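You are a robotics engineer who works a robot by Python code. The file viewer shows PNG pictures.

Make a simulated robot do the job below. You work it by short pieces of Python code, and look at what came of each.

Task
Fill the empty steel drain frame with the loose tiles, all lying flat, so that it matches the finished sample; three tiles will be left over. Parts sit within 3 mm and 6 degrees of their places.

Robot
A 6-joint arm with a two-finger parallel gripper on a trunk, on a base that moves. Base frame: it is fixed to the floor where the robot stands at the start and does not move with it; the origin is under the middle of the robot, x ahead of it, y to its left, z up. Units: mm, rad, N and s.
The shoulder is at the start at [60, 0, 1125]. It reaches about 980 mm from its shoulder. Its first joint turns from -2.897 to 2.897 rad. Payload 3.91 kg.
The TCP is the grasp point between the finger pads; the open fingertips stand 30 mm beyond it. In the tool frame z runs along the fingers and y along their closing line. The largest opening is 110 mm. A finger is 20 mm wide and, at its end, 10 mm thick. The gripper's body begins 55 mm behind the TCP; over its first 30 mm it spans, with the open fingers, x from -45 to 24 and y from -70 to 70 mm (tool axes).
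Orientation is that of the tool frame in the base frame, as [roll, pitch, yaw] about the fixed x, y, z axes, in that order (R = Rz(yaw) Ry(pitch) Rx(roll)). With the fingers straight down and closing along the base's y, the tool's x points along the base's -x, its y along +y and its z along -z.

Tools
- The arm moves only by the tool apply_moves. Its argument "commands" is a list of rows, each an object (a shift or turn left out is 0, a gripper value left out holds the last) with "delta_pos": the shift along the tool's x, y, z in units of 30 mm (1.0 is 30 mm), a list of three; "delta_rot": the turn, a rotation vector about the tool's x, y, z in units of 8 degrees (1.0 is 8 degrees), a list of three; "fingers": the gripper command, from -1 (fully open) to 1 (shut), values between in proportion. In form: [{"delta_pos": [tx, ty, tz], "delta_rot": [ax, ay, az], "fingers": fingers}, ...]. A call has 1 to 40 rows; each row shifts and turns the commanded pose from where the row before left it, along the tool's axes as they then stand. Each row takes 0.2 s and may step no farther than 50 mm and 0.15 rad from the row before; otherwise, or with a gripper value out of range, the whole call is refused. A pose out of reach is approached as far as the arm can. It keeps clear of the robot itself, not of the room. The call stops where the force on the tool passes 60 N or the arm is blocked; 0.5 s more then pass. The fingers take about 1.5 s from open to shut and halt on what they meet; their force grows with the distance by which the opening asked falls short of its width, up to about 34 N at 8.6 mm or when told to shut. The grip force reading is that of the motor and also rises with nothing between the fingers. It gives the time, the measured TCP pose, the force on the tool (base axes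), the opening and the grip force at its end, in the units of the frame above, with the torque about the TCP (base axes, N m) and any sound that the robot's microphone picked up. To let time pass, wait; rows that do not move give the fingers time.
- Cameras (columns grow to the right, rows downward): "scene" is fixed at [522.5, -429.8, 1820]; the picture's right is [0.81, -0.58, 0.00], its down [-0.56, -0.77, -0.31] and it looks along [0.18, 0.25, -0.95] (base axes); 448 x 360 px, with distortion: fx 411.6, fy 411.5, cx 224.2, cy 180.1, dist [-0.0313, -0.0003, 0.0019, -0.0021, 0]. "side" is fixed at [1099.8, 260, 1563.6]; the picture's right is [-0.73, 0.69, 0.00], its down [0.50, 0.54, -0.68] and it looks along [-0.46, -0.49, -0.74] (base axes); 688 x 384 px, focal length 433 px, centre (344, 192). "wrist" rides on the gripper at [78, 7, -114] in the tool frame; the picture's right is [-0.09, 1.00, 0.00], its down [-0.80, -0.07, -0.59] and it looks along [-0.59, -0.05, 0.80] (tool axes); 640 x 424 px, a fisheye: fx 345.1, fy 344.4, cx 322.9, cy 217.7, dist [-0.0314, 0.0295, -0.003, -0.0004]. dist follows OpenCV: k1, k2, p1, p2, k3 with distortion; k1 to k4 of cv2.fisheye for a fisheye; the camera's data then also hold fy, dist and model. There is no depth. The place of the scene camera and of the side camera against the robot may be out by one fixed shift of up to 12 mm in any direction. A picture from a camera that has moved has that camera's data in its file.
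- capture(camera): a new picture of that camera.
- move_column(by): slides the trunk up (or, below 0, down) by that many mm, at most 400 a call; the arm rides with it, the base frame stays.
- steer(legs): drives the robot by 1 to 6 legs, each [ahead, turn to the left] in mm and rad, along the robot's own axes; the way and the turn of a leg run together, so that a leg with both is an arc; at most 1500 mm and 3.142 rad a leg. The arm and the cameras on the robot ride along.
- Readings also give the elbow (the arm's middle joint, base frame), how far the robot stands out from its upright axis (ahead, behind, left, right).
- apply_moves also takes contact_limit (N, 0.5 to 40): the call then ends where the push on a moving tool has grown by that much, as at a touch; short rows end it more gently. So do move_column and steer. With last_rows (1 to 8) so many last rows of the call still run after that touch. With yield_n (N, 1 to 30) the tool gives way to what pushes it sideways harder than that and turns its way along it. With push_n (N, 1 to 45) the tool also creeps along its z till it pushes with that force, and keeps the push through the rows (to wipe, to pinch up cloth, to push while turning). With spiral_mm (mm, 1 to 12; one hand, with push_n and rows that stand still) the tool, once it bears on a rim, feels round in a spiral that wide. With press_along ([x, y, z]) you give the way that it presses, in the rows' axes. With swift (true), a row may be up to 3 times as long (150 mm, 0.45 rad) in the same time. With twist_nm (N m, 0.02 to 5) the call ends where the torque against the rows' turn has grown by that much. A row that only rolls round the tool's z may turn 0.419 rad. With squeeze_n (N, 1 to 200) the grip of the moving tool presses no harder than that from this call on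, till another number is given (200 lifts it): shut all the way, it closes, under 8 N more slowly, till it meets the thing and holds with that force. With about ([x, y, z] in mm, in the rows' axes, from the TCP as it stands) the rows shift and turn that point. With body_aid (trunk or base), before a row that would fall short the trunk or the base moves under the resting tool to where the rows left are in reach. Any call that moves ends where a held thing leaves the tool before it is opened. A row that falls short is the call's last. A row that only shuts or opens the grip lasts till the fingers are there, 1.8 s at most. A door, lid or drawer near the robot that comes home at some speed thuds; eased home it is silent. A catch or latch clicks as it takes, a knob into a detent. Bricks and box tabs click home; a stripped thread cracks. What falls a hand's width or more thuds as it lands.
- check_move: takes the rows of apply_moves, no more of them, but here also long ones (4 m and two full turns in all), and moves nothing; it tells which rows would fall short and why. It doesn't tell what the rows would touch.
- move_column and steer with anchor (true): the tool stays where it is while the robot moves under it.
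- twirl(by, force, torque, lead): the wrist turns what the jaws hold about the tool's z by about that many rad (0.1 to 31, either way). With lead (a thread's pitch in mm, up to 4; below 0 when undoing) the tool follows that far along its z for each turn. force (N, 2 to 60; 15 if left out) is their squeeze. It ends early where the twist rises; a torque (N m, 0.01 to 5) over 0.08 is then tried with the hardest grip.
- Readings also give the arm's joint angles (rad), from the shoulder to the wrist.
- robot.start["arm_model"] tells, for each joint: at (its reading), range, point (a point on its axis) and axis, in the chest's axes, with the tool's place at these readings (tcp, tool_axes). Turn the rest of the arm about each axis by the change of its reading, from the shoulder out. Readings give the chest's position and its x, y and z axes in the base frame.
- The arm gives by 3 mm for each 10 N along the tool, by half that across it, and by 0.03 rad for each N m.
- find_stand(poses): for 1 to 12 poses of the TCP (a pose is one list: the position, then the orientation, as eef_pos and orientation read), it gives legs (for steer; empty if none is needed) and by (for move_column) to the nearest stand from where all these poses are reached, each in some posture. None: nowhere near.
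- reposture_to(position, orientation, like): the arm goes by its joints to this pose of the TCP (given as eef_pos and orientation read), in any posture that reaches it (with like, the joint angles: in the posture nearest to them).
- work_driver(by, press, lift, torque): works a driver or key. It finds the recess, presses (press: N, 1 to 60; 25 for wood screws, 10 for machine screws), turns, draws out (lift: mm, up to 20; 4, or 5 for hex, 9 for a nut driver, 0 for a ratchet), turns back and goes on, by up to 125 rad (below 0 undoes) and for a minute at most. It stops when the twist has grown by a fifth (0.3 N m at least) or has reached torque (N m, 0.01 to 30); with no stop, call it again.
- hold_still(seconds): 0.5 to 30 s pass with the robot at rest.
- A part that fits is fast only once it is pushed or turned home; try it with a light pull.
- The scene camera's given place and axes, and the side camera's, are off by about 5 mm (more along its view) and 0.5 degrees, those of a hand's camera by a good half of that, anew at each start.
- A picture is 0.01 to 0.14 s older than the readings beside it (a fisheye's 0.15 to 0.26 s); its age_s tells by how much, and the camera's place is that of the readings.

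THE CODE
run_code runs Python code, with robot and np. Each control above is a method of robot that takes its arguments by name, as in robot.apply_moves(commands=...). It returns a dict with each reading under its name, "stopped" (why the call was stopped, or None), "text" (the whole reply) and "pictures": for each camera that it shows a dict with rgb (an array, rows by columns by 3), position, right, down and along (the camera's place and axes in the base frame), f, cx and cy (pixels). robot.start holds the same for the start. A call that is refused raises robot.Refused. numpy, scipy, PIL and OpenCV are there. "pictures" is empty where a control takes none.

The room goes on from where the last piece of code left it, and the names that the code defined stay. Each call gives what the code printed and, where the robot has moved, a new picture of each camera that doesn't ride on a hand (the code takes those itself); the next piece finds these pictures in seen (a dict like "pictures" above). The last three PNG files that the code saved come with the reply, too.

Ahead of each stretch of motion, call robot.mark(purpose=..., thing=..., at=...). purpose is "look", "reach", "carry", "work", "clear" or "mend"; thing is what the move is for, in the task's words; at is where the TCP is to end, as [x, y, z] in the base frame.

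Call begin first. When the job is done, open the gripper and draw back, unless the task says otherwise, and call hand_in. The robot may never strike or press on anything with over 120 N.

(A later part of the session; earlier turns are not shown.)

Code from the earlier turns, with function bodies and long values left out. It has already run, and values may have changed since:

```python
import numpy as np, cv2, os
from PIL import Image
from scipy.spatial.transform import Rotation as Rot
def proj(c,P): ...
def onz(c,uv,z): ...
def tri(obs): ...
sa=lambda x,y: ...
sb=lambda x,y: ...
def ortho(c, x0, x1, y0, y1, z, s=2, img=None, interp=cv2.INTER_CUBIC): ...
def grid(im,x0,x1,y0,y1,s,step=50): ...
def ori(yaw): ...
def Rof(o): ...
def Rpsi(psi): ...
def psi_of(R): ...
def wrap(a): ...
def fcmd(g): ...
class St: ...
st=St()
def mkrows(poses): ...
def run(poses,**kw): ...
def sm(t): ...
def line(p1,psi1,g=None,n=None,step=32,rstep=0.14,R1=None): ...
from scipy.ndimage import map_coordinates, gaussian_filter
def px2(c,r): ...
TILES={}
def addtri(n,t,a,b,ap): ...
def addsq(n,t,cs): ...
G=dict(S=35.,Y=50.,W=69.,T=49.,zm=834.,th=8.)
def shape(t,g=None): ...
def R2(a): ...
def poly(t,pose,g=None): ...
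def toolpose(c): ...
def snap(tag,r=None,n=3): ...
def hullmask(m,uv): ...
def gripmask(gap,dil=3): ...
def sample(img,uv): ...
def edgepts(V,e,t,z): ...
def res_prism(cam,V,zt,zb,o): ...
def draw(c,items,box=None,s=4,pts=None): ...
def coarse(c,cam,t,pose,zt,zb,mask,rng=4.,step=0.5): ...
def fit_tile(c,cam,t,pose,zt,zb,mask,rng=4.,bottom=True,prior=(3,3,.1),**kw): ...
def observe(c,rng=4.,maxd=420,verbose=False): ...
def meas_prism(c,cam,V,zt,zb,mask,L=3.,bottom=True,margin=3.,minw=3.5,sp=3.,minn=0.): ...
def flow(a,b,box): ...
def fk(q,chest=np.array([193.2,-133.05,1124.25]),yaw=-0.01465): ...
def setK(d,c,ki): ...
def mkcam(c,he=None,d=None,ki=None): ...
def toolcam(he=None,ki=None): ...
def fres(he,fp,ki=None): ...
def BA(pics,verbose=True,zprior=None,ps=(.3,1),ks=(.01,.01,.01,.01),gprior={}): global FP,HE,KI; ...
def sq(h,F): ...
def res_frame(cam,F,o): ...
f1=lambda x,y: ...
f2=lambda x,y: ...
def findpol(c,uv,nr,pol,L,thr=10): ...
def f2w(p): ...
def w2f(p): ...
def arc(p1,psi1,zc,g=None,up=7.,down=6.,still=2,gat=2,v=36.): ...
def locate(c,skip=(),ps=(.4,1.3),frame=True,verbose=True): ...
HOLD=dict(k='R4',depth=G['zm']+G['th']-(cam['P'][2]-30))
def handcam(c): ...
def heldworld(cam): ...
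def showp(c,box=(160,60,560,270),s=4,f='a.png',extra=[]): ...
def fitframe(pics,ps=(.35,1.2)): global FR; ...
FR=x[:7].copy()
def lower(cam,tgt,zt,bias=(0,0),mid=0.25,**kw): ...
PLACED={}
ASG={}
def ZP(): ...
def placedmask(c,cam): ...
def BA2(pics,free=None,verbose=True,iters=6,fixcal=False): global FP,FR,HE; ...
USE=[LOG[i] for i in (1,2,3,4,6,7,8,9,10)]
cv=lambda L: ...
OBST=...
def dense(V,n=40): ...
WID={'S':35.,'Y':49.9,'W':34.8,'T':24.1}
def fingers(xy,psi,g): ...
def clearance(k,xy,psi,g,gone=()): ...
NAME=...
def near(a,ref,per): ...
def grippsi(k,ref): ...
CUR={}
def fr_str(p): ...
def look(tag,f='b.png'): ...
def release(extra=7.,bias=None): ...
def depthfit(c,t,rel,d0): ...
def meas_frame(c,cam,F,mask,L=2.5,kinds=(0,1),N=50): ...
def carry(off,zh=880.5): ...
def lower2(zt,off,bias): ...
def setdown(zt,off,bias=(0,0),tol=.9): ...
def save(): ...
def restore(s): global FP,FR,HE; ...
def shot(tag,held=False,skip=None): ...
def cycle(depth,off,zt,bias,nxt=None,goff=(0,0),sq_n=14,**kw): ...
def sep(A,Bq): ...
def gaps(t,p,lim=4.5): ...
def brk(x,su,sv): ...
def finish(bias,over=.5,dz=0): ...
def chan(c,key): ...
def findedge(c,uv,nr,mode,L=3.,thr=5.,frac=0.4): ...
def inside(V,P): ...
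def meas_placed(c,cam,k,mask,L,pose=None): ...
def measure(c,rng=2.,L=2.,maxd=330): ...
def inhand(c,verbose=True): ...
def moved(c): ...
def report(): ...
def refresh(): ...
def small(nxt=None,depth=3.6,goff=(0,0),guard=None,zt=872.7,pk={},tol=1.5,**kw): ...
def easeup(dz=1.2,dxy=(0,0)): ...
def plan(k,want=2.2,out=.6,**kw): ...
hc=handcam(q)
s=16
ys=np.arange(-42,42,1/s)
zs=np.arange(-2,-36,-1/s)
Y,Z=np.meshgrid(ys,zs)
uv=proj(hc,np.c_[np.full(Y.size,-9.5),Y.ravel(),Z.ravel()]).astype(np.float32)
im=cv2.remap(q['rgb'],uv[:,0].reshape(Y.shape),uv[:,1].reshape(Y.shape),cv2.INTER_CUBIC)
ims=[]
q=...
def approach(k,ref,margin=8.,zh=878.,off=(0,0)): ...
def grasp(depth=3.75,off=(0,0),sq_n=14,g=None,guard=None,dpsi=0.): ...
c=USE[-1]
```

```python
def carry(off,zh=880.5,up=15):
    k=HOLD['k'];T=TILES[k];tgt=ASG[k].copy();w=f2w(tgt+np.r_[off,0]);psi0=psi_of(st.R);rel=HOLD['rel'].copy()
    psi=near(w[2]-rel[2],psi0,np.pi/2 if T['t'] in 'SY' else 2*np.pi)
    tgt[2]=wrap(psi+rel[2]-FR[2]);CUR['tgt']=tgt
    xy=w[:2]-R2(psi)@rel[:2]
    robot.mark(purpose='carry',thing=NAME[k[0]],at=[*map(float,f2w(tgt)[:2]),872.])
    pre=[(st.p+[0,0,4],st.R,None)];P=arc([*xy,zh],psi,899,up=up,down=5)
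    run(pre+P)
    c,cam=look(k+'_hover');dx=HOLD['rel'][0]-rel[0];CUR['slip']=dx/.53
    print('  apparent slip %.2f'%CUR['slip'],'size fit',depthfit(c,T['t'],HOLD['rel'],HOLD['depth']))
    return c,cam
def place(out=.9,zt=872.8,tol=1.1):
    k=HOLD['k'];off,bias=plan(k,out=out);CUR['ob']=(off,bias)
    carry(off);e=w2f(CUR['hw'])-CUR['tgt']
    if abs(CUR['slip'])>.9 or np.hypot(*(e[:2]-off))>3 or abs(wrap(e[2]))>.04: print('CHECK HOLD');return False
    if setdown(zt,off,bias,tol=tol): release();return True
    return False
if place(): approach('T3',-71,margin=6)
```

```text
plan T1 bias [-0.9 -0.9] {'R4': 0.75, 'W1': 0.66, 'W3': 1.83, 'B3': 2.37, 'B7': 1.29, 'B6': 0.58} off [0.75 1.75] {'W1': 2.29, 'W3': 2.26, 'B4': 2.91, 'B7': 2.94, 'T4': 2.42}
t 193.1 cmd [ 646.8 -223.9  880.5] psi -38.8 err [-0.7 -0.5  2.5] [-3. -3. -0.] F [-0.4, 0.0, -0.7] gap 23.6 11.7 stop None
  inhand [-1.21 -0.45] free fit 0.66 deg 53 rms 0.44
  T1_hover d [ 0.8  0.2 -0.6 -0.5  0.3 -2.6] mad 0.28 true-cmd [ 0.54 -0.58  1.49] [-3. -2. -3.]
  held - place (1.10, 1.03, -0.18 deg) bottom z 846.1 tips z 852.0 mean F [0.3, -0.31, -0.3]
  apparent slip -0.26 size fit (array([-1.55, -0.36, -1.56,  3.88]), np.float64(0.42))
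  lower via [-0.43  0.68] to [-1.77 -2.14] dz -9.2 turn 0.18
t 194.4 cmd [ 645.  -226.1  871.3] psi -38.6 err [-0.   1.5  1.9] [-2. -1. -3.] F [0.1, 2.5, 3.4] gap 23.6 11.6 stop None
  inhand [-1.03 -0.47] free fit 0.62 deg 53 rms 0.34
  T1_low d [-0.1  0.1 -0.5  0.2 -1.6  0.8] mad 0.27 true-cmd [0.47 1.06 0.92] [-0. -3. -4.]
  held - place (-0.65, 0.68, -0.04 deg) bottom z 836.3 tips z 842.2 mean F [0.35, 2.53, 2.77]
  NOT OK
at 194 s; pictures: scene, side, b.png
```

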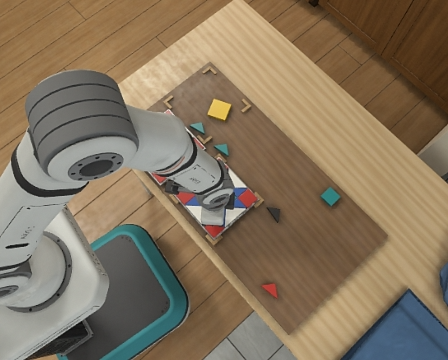

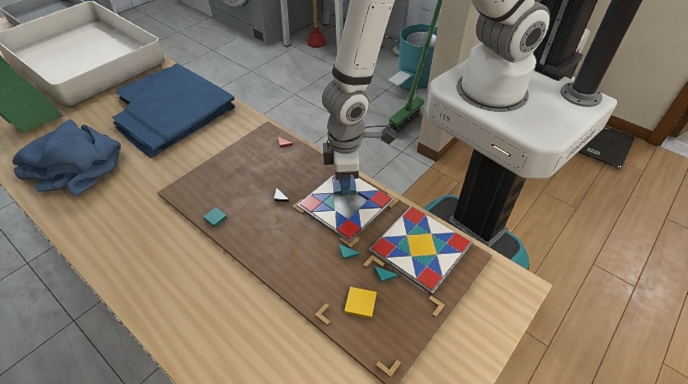

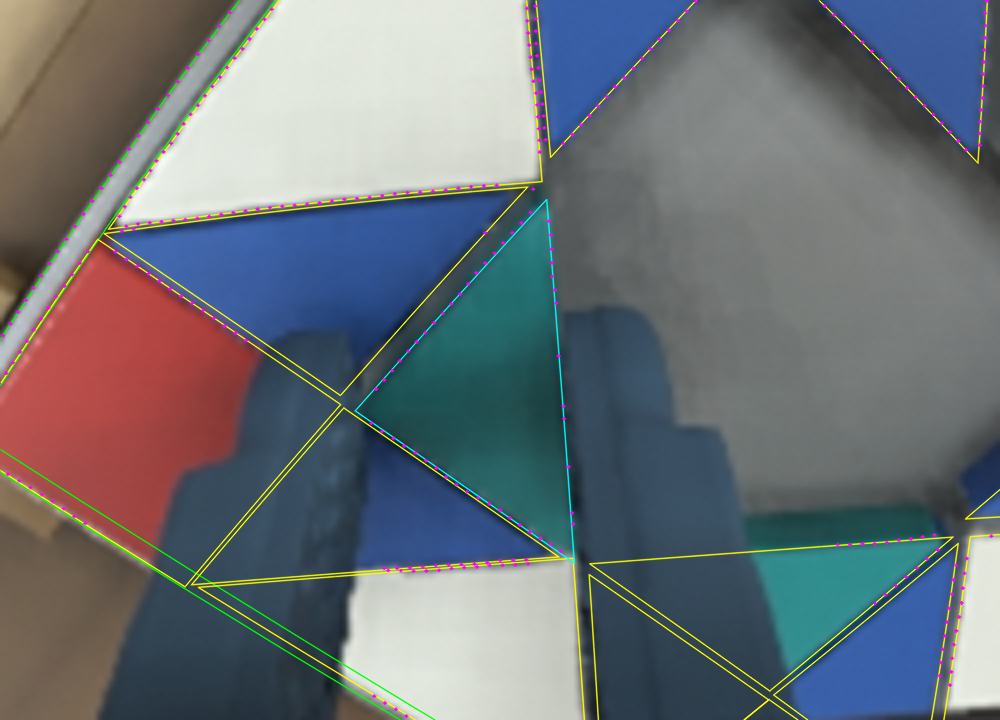

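```python
easeup(1.2,R2(FR[2])@np.array([-.1,-.5]))
look('T12_low');e=w2f(CUR['hw'])-CUR['tgt']
if np.hypot(*(e[:2]+.7))<1.2:
    release();approach('T3',-71,margin=6)
```

```text
t 195.1 cmd [ 645.  -226.6  872.5] psi -38.6 err [-1.7  0.5  2.1] [-5. -2. -3.] F [-0.2, -0.2, -0.6] gap 23.6 11.5 stop None
  mean F [-0.4, -0.25, -0.13]
  inhand [-1.22 -0.49] free fit 0.66 deg 55 rms 0.43
  T12_low d [ 0.3 -0.  -0.4  1.4 -2.   0.4] mad 0.27 true-cmd [-0.83 -0.14  0.19] [-2. -4. -3.]
  held - place (-2.31, -0.81, -0.02 deg) bottom z 836.8 tips z 842.7 mean F [-0.4, -0.25, -0.13]
at 195 s; pictures: scene, side, b.png
```

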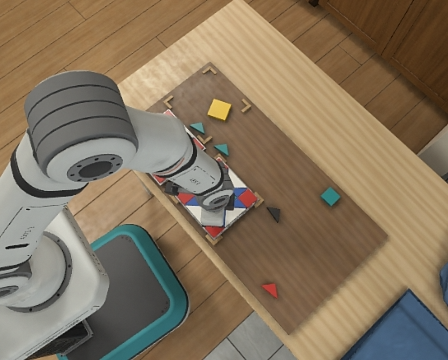

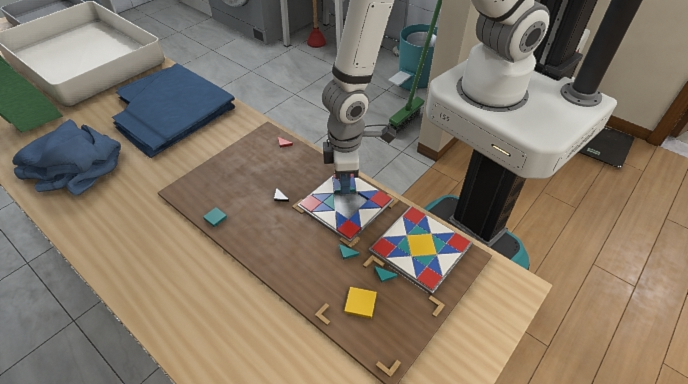

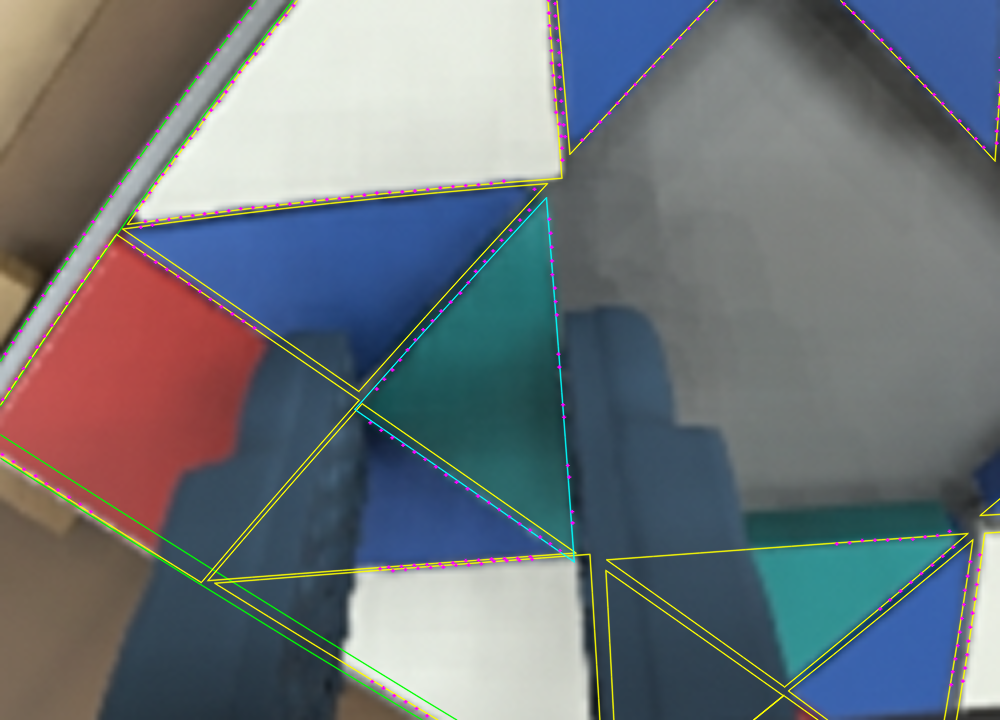

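```python
robot.mark(purpose='mend',thing='teal triangle tile',at=st.p.tolist())
e=finish((-1.0,-.7),0.0)
if np.hypot(*(e[:2]+.6))<1.1:
    release();approach('T3',-71,margin=6)
```

```text
finish [1.28 0.26 0.  ]
t 195.8 cmd [ 646.3 -226.3  872.5] psi -38.6 err [-0.3  1.2  1.7] [-3. -3. -3.] F [0.2, 0.3, -0.3] gap 23.6 11.6 stop None
  inhand [-1.1  -0.45] free fit 0.68 deg 52 rms 0.31
  T12_low d [-0.3 -0.5  0.5  0.6 -1.5 -0.1] mad 0.24 true-cmd [-0.31 -0.09  1.06] [-2. -4. -3.]
  held - place (-0.38, -0.76, 0.01 deg) bottom z 837.7 tips z 843.6 mean F [-0.05, 0.02, 0.36]
t 196.6 cmd [ 646.3 -226.3  872.5] psi -38.6 err [-0.1  1.2  1.4] [-5. -2. -3.] F [0.8, -0.5, -0.6] gap 31.6 0.0 stop None
  T1_rel d [-0.1 -0.4  0.4  1.1 -2.1  0.2] mad 0.26 true-cmd [ 0.08 -0.09  0.64] [-2. -4. -3.]
   B7 seems shifted by [-0.44 -0.87] 0.4 deg
  placed: R4 -0.7 -0.3 -0.0; R2 0.1 0.0 0.1; R3 -0.5 0.4 -0.0; R1 0.1 -0.4 0.1; W1 -1.0 0.7 0.0; W2 0.5 0.2 0.3; W4 0.5 0.4 0.0; W3 -0.3 -0.2 -0.1; B3 -1.8 1.0 0.2; B4 1.0 0.0 0.1; B8 -0.1 -0.1 -0.6; B1 -0.5 -1.4 -0.9; B5 -1.8 0.3 -0.8; B7 -1.8 -1.3 0.3; B2 -0.0 1.0 -0.2; B6 -1.2 -0.4 -0.1; T4 -0.1 0.2 0.0; T1 -0.4 -0.8 0.0
t 199.1 cmd [760.2 -97.8 878. ] psi -71.1 err [ 0.3 -0.2  1.2] [ 0. -1. -7.] F [0.0, -0.2, -0.1] gap 30.5 0.1 stop None
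  T3_over d [ 0.1 -0.4 -0.4 -0.9  0.7  0.8] mad 0.20 true-cmd [-0.2  -0.74  0.96] [-1.  0. -5.]
  tile [760.23 -97.82   0.33] this view [-0.08 -0.09  0.  ] 79 rms 0.24 psi -71.1 room [(-5.0, 'fb0'), (3.0, 'frame')] tool-aim [ 0.58 -0.31]
at 199 s; pictures: scene, side, b.png, c.png, a.png
```

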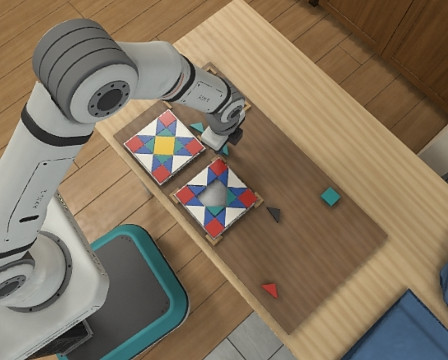

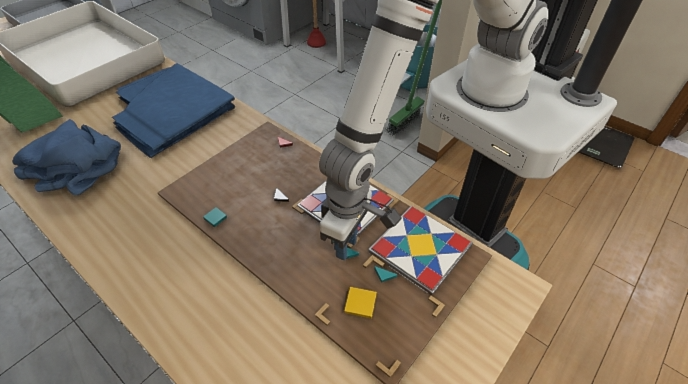

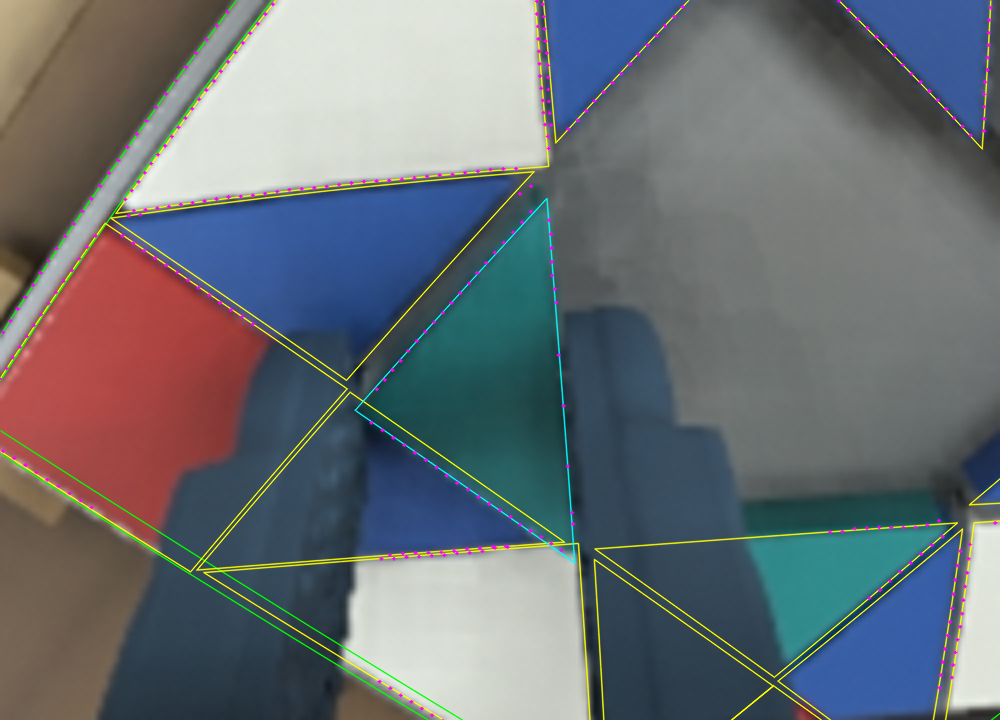

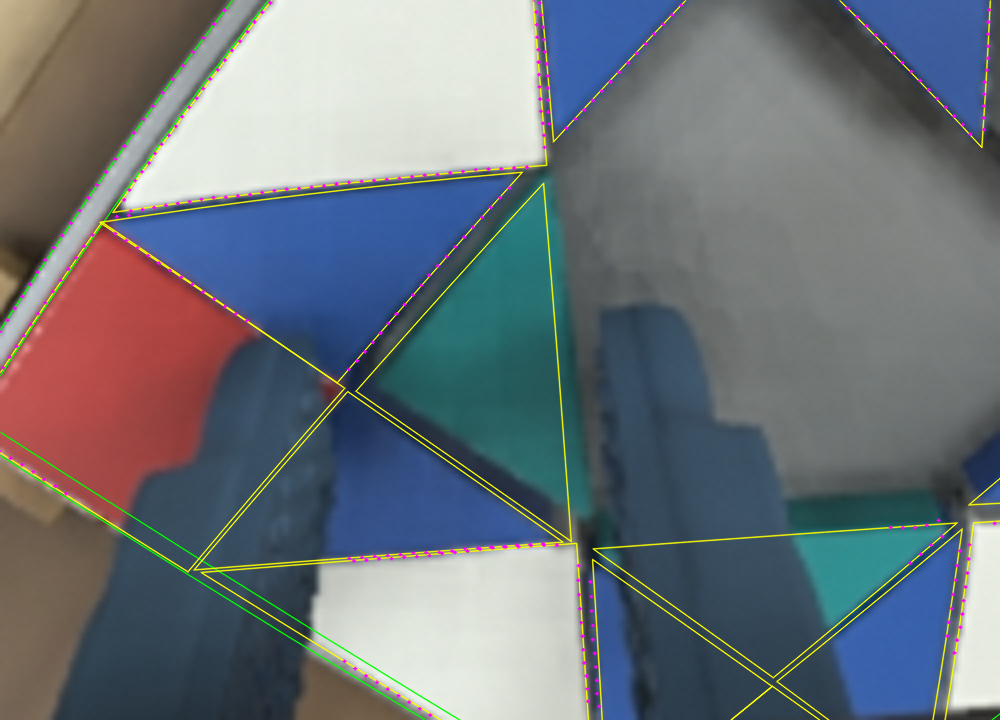

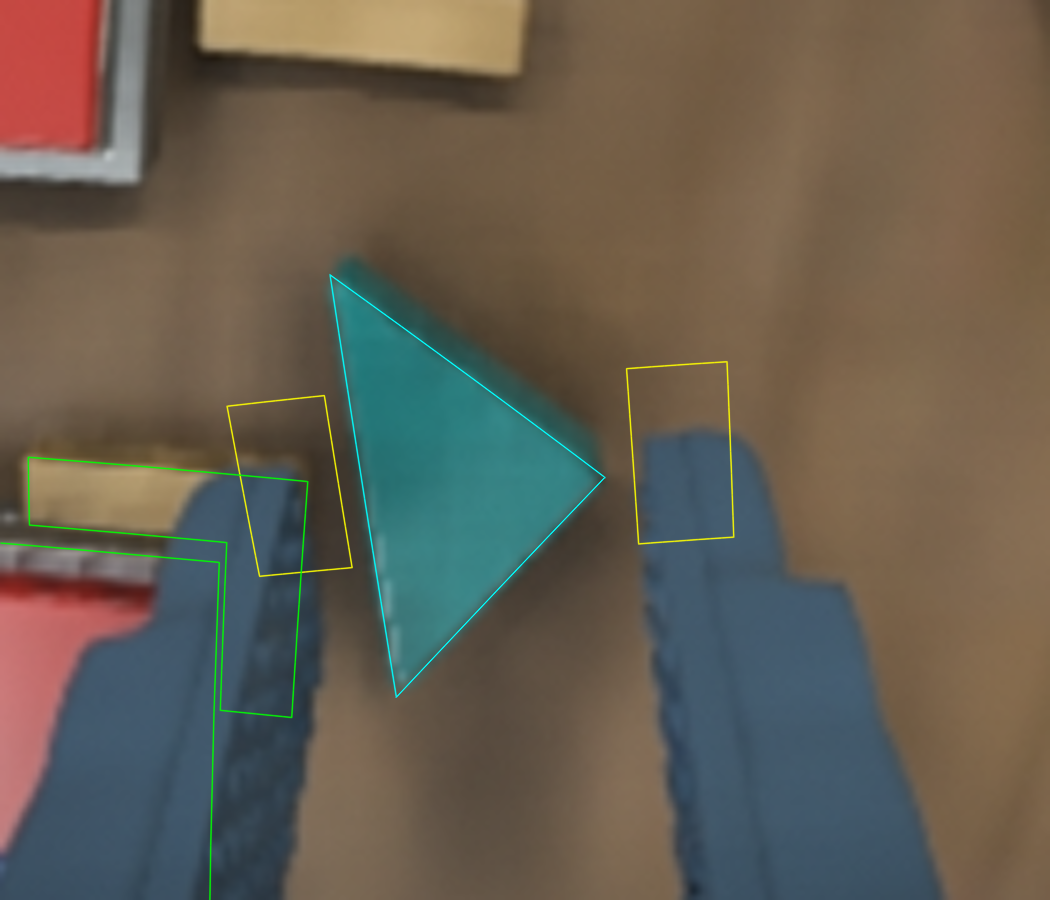

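```python
def refit_placed(k,c,rng=4.):
    T=PLACED[k];cam=mkcam(c);mask=c.get('mask',gripmask(c['gap']));im=chan(c,k[0]);best=None
    V0=shape(T['t']);n=len(V0);E=np.repeat(np.arange(n),9);tt=np.tile(np.linspace(.15,.85,9),n);P0=edgepts(V0,E,tt,0*tt)[:,:2];d=V0[(E+1)%n]-V0[E];N0=np.c_[d[:,1],-d[:,0]]/np.linalg.norm(d,axis=1)[:,None]
    for da in np.radians(np.arange(-6,6.1,1.5)):
        Rm=R2(T['pose'][2]+da);P=P0@Rm.T+T['pose'][:2];N=N0@Rm.T
        gs=np.arange(-rng,rng+.01,.4);D=np.array(np.meshgrid(gs,gs)).reshape(2,-1).T
        val=[]
        for sg in (-.7,.7):
            Q=(P+sg*N)[None]+D[:,None];uv=proj(cam,np.c_[Q.reshape(-1,2),np.full(Q.size//2,ZP())]);val.append(map_coordinates(im,[uv[:,1],uv[:,0]],order=1,mode='nearest').reshape(len(D),-1))
        iu=np.clip(np.round(uv).astype(int),0,[639,423]);ok=(mask[iu[:,1],iu[:,0]]==0).reshape(len(D),-1)
        sc=((val[0]-val[1])*ok).sum(1);j=np.argmax(sc)
        if best is None or sc[j]>best[0]: best=(sc[j],T['pose']+np.r_[D[j],da])
    T['pose']=best[1];T['p0']=best[1].copy();i=[id(q) for q in USE].index(id(c));T['since']=i
    for q in USE[:i]: q.get('po',{}).pop(k,None)
    for L in (2.5,2): measure(c,1.,L);BA2(USE,verbose=False,iters=4)
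    print('  refit',k,fr_str(w2f(T['pose'])-T['tgt']))
refit_placed('T1',[q for q in USE if q['tag']=='T1_rel'][0])
refresh()
try:
    gap=grasp(3.2,off=(-2,.8),guard=3)
    c=USE[-1]
    Image.fromarray(draw(c,[(handcam(c),poly('T',HOLD['rel']),-30+HOLD['depth'],(0,255,255))],(240,85,400,250),5,c['ho'][:,3:5])).save('a.png')
except RuntimeError as ex: print(ex)
```

```text
refit T1 (-0.09, 1.72, 2.38 deg)
t 200.7 cmd [760.5 -95.  863.6] psi -70.8 err [-0.3 -0.7  1.6] [ 1.  1. -3.] F [-0.8, -0.7, 1.4] gap 30.2 0.2 stop stopped in row 4: the force on the tool changed by as much as was asked; the commanded pose now lies on the row's line, as far along as the tool got
t: 200.7
eef_pos: [760.2, -95.7, 865.2]
orientation: [3.142, -0.001, 1.903]
wrist_force: [-0.8, -0.7, 1.4]
moment: [0.03, 0.02, -0.01]
finger_gap: 30.2
finger_force: 0.2
joint angles: [-0.093, 0.778, 0.0, 1.897, -0.002, 0.468, 1.318]
elbow: [560.6, -110.5, 1384.6]
joints allow a turn about the tool's z of: [1.571, -4.189]
trunk travel left (down, up): [-550.0, 60.0]
robot x, y, heading: [194.7, -132.6, -0.019]
stands out: [627.0, 260.0, 263.0, 263.0]
chest position: [193.2, -133.2, 1124.2]
chest axes: [[0.9999, -0.0147, -0.0001], [0.0147, 0.9999, 0.0], [0.0001, 0.0, 1.0]]
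stopped in row 4: the force on the tool changed by as much as was asked; the commanded pose now lies on the row's line, as far along as the tool got
touched
at 201 s; pictures: scene, side
```

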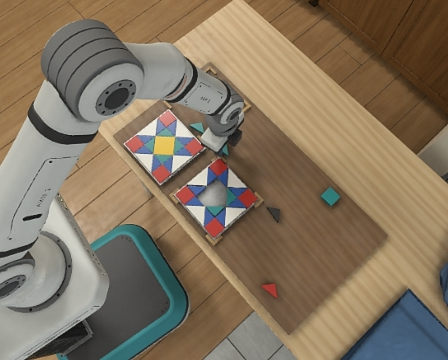

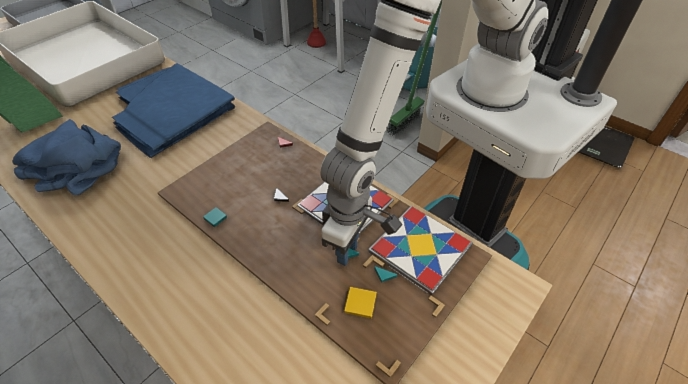

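```python
c,cam=shot('T3_touch');depth=G['zm']+G['th']-(cam['P'][2]-30);print(depth,cam['P'])
Image.fromarray(draw(c,[],(220,80,430,240),4)).save('a.png')
def close(off=(0,0),depth=3.3,sq_n=14):
    k=CUR['k'];T=TILES[k];psi=grippsi(k,CUR['psi'])
    r=run([(st.p,st.R,0)],squeeze_n=sq_n)
    T['at']='hand';HOLD.clear();HOLD.update(k=k,depth=depth,a=near(0,wrap(T['pose'][2]-psi),np.pi/2),rel=np.array([-off[0],0,0.]))
    c,cam=shot(k+'_grip',held=True)
    HOLD['depth']=G['zm']+G['th']-(cam['P'][2]-30);print('  depth %.2f'%HOLD['depth']);inhand(c)
    Image.fromarray(draw(c,[(handcam(c),poly(T['t'],HOLD['rel']),-30+HOLD['depth'],(0,255,255))],(240,85,400,250),5,c['ho'][:,3:5])).save('b.png')
if depth>2.5: close((-2,.8),depth)
```

```text
T3_touch d [-0.4  0.7  0.1 -0.5  1.1  2.1] mad 0.20 true-cmd [ 0.15 -0.39  1.2 ] [ 0.  2. -1.]
2.9604099584420283 [760.6038 -95.4034 864.8054]
t 201.8 cmd [760.5 -95.  863.6] psi -70.8 err [-0.1 -0.8  1.6] [ 0.  2. -3.] F [0.7, 1.2, 0.9] gap 23.3 13.2 stop None
  inhand [2.21 0.06] free fit -0.13 deg 70 rms 0.55
  T3_grip d [-0.6  0.7  0.2 -0.2  0.6  1.9] mad 0.16 true-cmd [ 0.19 -0.5   1.29] [ 0.  2. -1.]
  depth 2.87
  inhand [2.26 0.05] free fit -0.13 deg 70 rms 0.54
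at 202 s; pictures: scene, side, a.png, b.png
```

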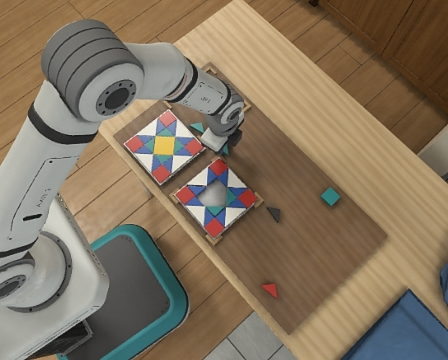

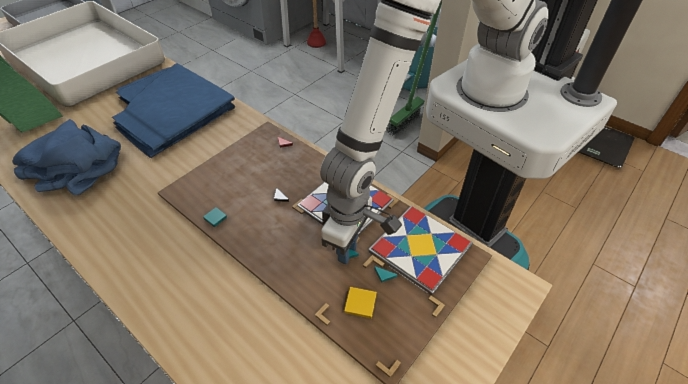

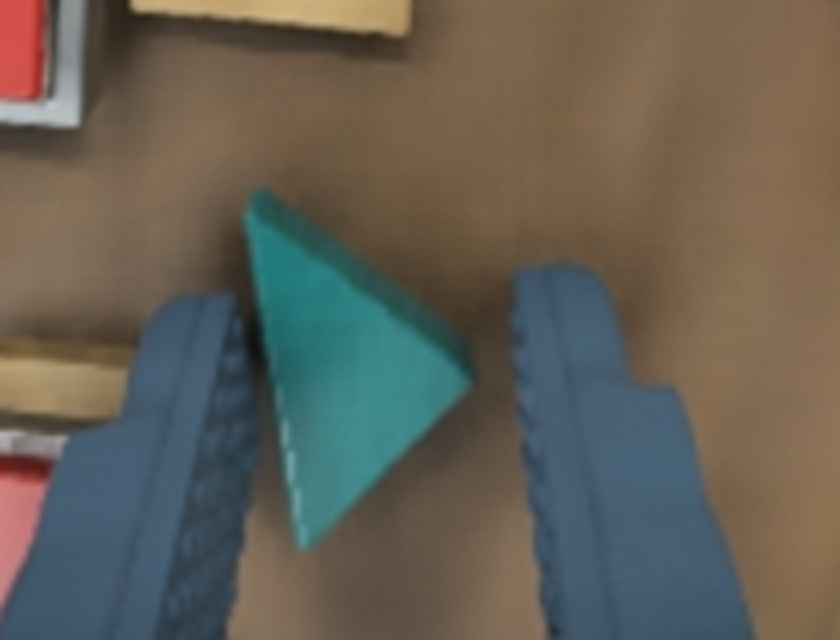

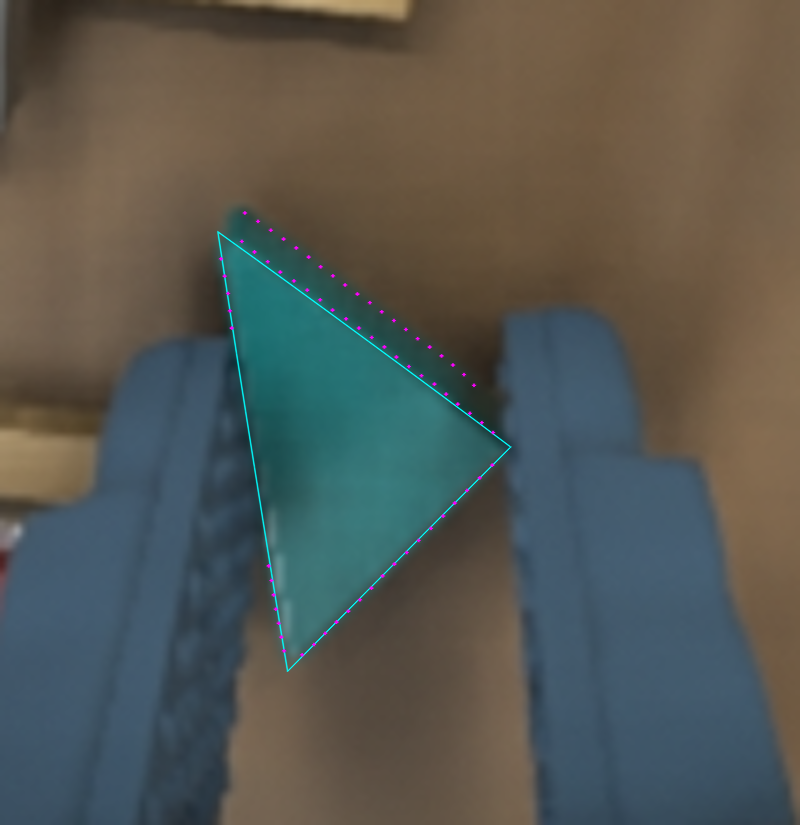

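```python
def release(extra=7.):
    k=HOLD['k'];robot.mark(purpose='clear',thing=NAME[k[0]],at=st.p.tolist())
    run([(st.p,st.R,None),(st.p,st.R,None),(st.p,st.R,WID[TILES[k]['t']]+extra),(st.p,st.R,None),(st.p,st.R,None)],squeeze_n=2)
    PLACED[k]=dict(t=TILES[k]['t'],pose=CUR['hw'].copy(),p0=CUR['hw'].copy(),tgt=CUR['tgt']);TILES[k]['at']='frame'
    c,cam=shot(k+'_rel');refit_placed(k,c);report();cam=mkcam(c)
    showp(c,(200,70,450,250),4,'c.png',extra=[(cam,poly(T['t'],T['pose']),ZP(),(255,255,0)) for T in PLACED.values()])
ok=place(out=.7,zt=873.3,tol=1.2)
```

```text
plan T3 bias [0.7 0.7] {'R1': 0.5, 'W2': 1.51, 'W4': 1.83, 'B8': 1.96, 'B5': -1.76, 'B2': 1.4, 'T4': 2.77} off [-3.75 -3.  ] {'B1': 2.26, 'B5': 2.68, 'T4': 2.2}
t 204.1 cmd [ 687.6 -167.8  880.5] psi -38.6 err [0.8 0.4 1.8] [-5.  1. -3.] F [-0.5, 0.1, 0.0] gap 23.3 13.2 stop None
  inhand [2.14 0.15] free fit -0.04 deg 67 rms 0.62
  T3_hover d [-0.4 -0.2 -0.2  1.7 -0.2 -0.2] mad 0.36 true-cmd [ 0.52 -0.49  1.29] [-3.  2. -2.]
  held - place (-3.36, -3.47, -0.09 deg) bottom z 845.7 tips z 851.8 mean F [0.07, -0.09, -0.47]
  apparent slip -0.22 size fit (array([2.48, 0.11, 1.57, 2.3 ]), np.float64(0.63))
  lower via [-0.44  0.42] to [3.57 4.59] dz -8.5 turn 0.09
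t 205.5 cmd [ 691.1 -163.2  872. ] psi -38.5 err [-1.  -0.3  0.6] [-0. -1.  2.] F [0.2, -0.2, -0.3] gap 23.3 12.7 stop None
  inhand [2.29 0.06] free fit -0.19 deg 70 rms 0.59
  T3_low d [-0.1 -0.1 -0.1 -2.6  1.4 -6.9] mad 0.37 true-cmd [-0.93 -0.62  0.32] [-2. -0. -3.]
   R1 seems shifted by [-0.16  0.6 ] -0.0 deg
  held - place (-0.70, 0.61, -0.10 deg) bottom z 836.3 tips z 842.3 mean F [0.13, 0.02, 0.01]
  NOT OK
at 206 s; pictures: scene, side, b.png
```

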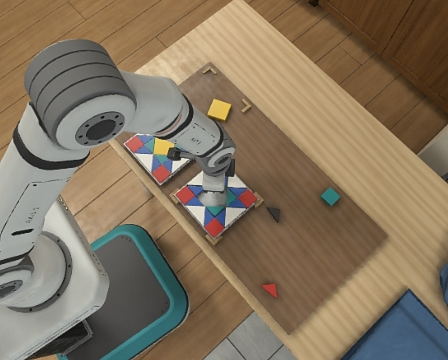

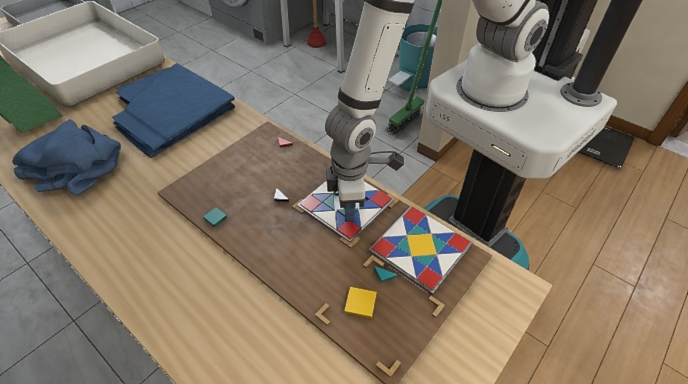

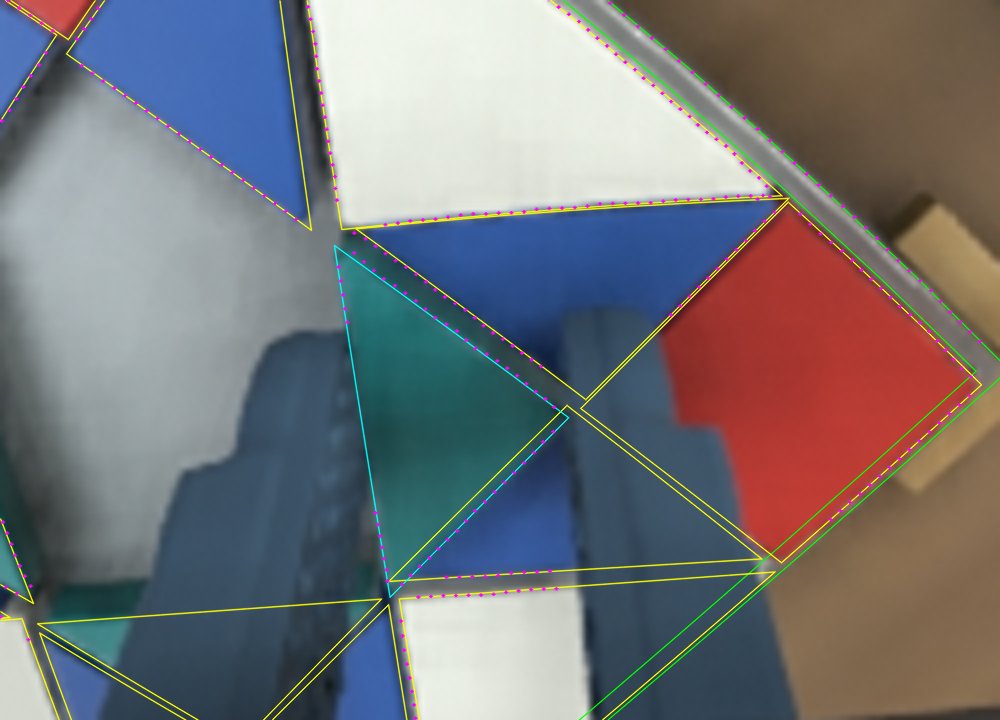

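```python
release()
c=USE[-1];cam=mkcam(c)
showp(c,(100,40,460,260),4,'c.png',extra=[(cam,poly(T['t'],T['pose']),ZP(),(255,255,0)) for T in PLACED.values()])
```

```text
t 207.1 cmd [ 691.1 -163.2  872. ] psi -38.5 err [-0.5 -0.2  0.8] [ 2.  1. -4.] F [0.8, -0.5, -0.8] gap 32.1 0.1 stop None
  T3_rel d [-0.1 -0.8  0.4  2.6 -1.4 -0.2] mad 0.31 true-cmd [-0.44 -0.8   0.78] [ 5. -1. -4.]
  refit T3 (-0.51, 1.71, -0.47 deg)
  placed: R4 -0.7 -0.3 -0.0; R2 -0.0 0.1 0.1; R3 -0.5 0.3 -0.0; R1 -0.2 0.2 0.2; W1 -1.0 0.7 0.0; W2 0.5 0.3 0.3; W4 0.4 0.4 0.1; W3 -0.3 -0.2 -0.1; B3 -1.8 1.0 0.2; B4 0.9 0.0 0.1; B8 -0.2 -0.0 -0.6; B1 -0.6 -1.4 -0.9; B5 -1.8 0.4 -0.7; B7 -1.8 -1.3 0.3; B2 0.6 1.5 0.0; B6 -1.2 -0.4 -0.1; T4 -0.1 0.2 0.0; T1 -0.0 1.8 2.5; T3 -0.5 1.7 -0.5
at 207 s; pictures: scene, side, c.png
```

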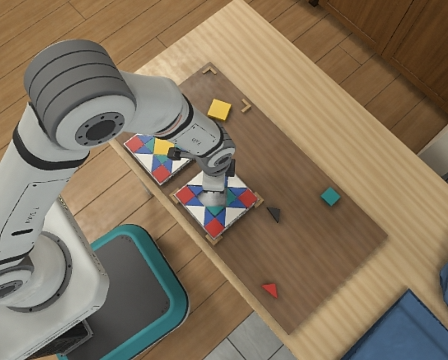

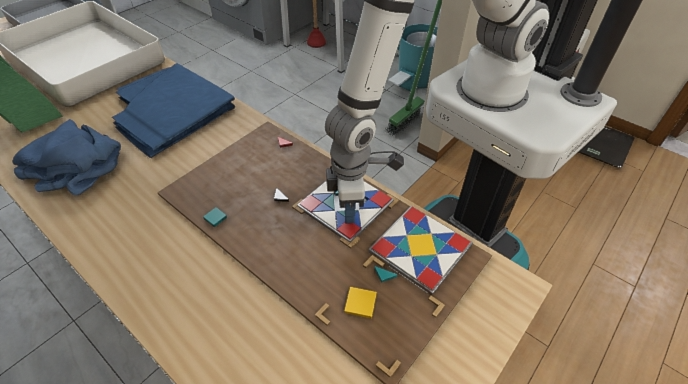

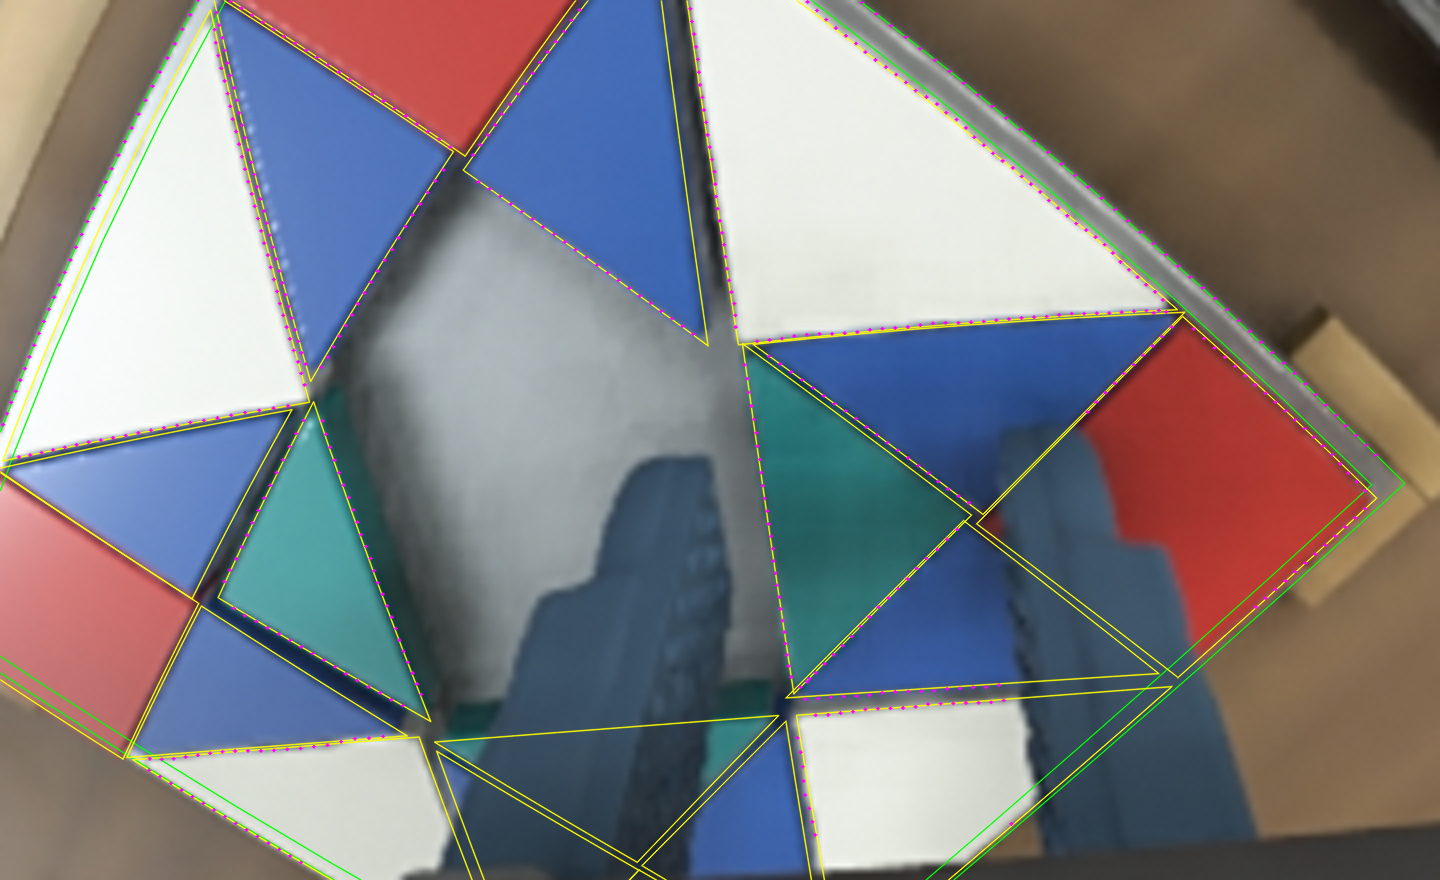

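```python
psi=psi_of(st.R);ctr=f2w([0,0,0])[:2];offs=np.array([0.,-.4,.8])
robot.mark(purpose='mend',thing='teal triangle tile',at=[*map(float,ctr),867.])
p0=st.p.copy();p1=np.r_[ctr,867.3]-offs;R=Rpsi(FR[2]-np.pi/4)
def mid(s,z): return np.r_[p0[:2]+(p1[:2]-p0[:2])*s,z]
run([(mid(0,877),st.R,None),(mid(.25,880),R,22),(mid(.7,880),R,None),(mid(.97,878),R,None),(mid(1,875),R,None),(mid(1,875),R,None)])
r=run([(mid(1,871),R,None),(p1,R,None),(p1,R,None),(p1,R,None)],contact_limit=4)
c,cam=shot('spread1');print(fr_str(w2f(np.r_[cam['P'][:2],psi_of(cam['R'])])),cam['P'][2])
showp(c,(160,40,500,260),3,'c.png',extra=[(cam,poly(T['t'],T['pose']),ZP(),(255,255,0)) for T in PLACED.values()])
```

```text
t 208.5 cmd [ 669.  -195.2  875. ] psi -38.6 err [ 0.6 -0.4  1.5] [ 5. -4. -4.] F [-0.7, 0.0, -0.3] gap 21.8 0.1 stop None
t 209.4 cmd [ 669.  -195.2  866.5] psi -38.6 err [-1.   1.8  2.1] [ 4. -3. -4.] F [0.3, -0.1, 0.0] gap 21.8 0.0 stop None
  spread1 d [ 0.2 -0.9  0.6 -0.6  0.3  0.4] mad 0.28 true-cmd [-0.06 -0.28  1.36] [ 4. -3. -3.]
(-0.05, 0.12, -45.14 deg) 867.8607363748997
at 209 s; pictures: scene, side, c.png
```

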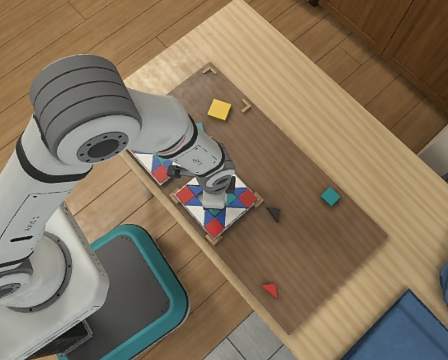

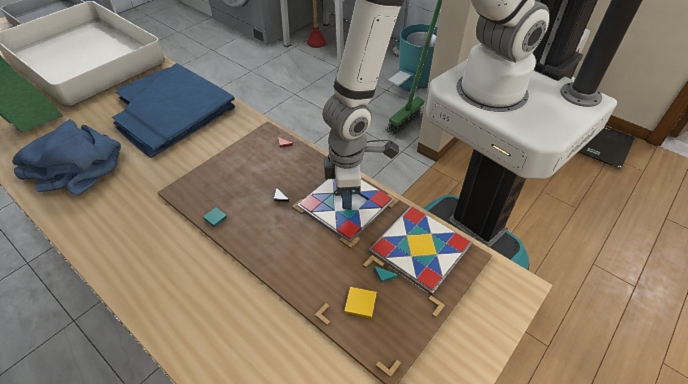

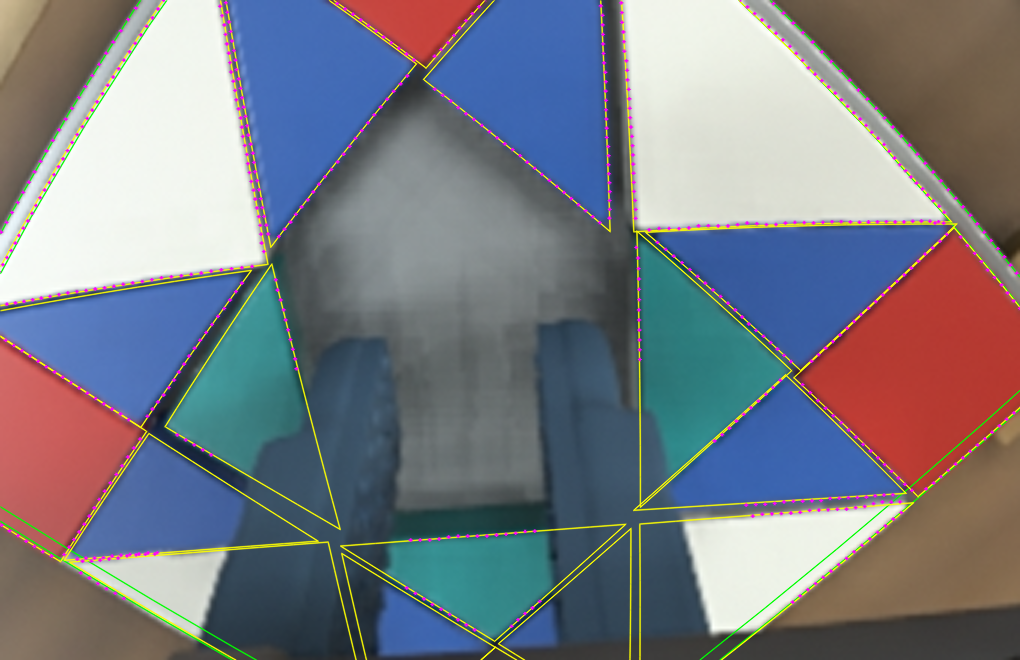

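```python
robot.mark(purpose='mend',thing='teal triangle tile',at=st.p.tolist())
run([(st.p,st.R,32.7),(st.p,st.R,None),(st.p,st.R,None)])
run([(st.p,st.R,26),(st.p,st.R,None)])
c,cam=shot('spread2');refit_placed('T1',c);refit_placed('T3',c,2);report();cam=mkcam(c)
showp(c,(160,40,500,260),3,'c.png',extra=[(cam,poly(T['t'],T['pose']),ZP(),(255,255,0)) for T in PLACED.values()])
print(gaps('Y',ASG['Y']))
```

```text
t 210.4 cmd [ 669.  -195.2  866.5] psi -38.6 err [-0.9  1.8  1.8] [ 4. -3. -4.] F [0.3, -0.4, -0.5] gap 32.5 0.1 stop None
t 211.6 cmd [ 669.  -195.2  866.5] psi -38.6 err [-0.5  1.8  2.2] [ 6. -2. -4.] F [0.5, 1.2, 0.5] gap 25.6 0.1 stop None
  spread2 d [ 0.  -1.1 -0.2 -1.1 -0.1  0. ] mad 0.26 true-cmd [ 0.1  -0.02  1.34] [ 5. -2. -3.]
  refit T1 (-2.26, 0.39, -1.74 deg)
  refit T3 (-0.21, 2.17, -0.10 deg)
  placed: R4 -0.7 -0.3 -0.0; R2 -0.0 0.1 0.1; R3 -0.5 0.3 0.0; R1 -0.2 0.0 -0.0; W1 -1.0 0.7 0.0; W2 0.5 0.3 0.2; W4 0.4 0.4 0.1; W3 -0.3 -0.2 -0.1; B3 -1.8 0.9 0.1; B4 0.9 0.0 0.1; B8 -0.2 -0.0 -0.6; B1 -0.6 -1.4 -0.9; B5 -1.8 0.3 -0.9; B7 -1.9 -1.3 0.2; B2 0.7 1.6 0.1; B6 -1.2 -0.4 -0.2; T4 -0.2 0.1 -0.0; T1 -2.2 0.4 -1.7; T3 -0.2 2.2 -0.1
{'W1': 1.22, 'W2': 1.62, 'W4': 1.54, 'W3': 1.38, 'B3': 3.68, 'B4': 2.47, 'B8': 1.84, 'B1': 1.08, 'B5': 0.57, 'B7': 4.1, 'B2': 3.4, 'B6': 2.96, 'T4': 0.86, 'T1': 1.67, 'T3': 2.4}
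at 212 s; pictures: scene, side, c.png
```

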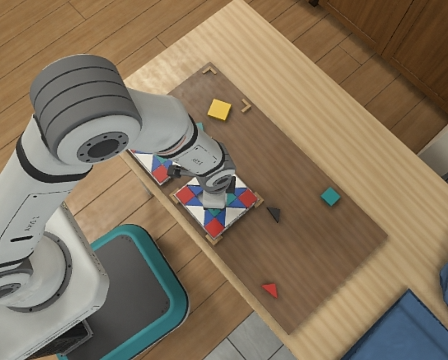

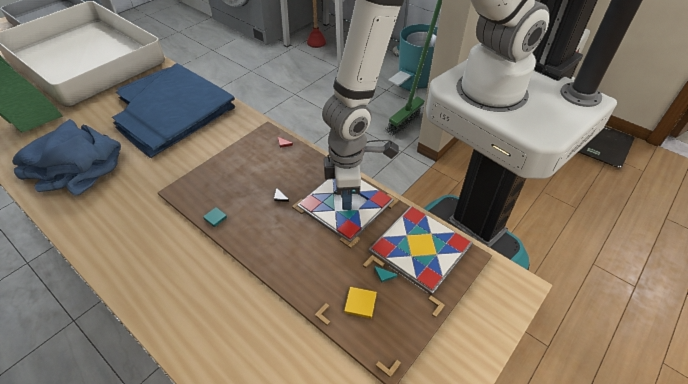

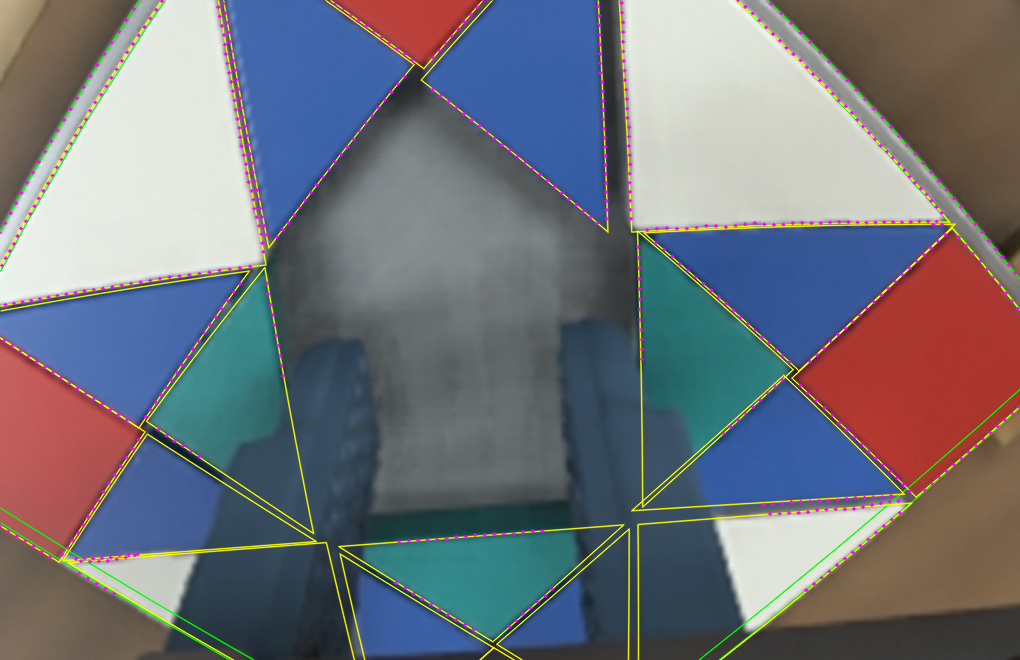

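```python
_arc=arc
def arc(p1,psi1,zc,g=None,up=7.,**kw): return _arc(p1,psi1,zc,g=g,up=max(up,877.5-st.p[2]) if st.p[2]<870 and g is not None else up,**kw)
approach('T2',-68,margin=5.5,zh=877,off=(0,1))
c=USE[-1]
Image.fromarray(grid(ortho(mkcam(c),695,775,-65,35,837.8,10),695,775,-65,35,10,10)).save('b.png')
```

```text
t 214.3 cmd [744.2 -10.9 877. ] psi -67.2 err [-0.1 -0.4  2.2] [-5. -0. -3.] F [-0.4, -0.2, -0.5] gap 29.7 0.2 stop None
  T2_over d [ 0.3  0.9  0.2  0.5 -0.   0.5] mad 0.32 true-cmd [ 0.37 -0.2   1.75] [-5. -1. -1.]
  tile [743.26 -11.31   0.4 ] this view [ 0.02 -0.06  0.  ] 79 rms 0.26 psi -67.1 room [(0.1, 'D'), (2.6, 'sample')] tool-aim [0.24 0.3 ]
at 214 s; pictures: scene, side, a.png, b.png
```

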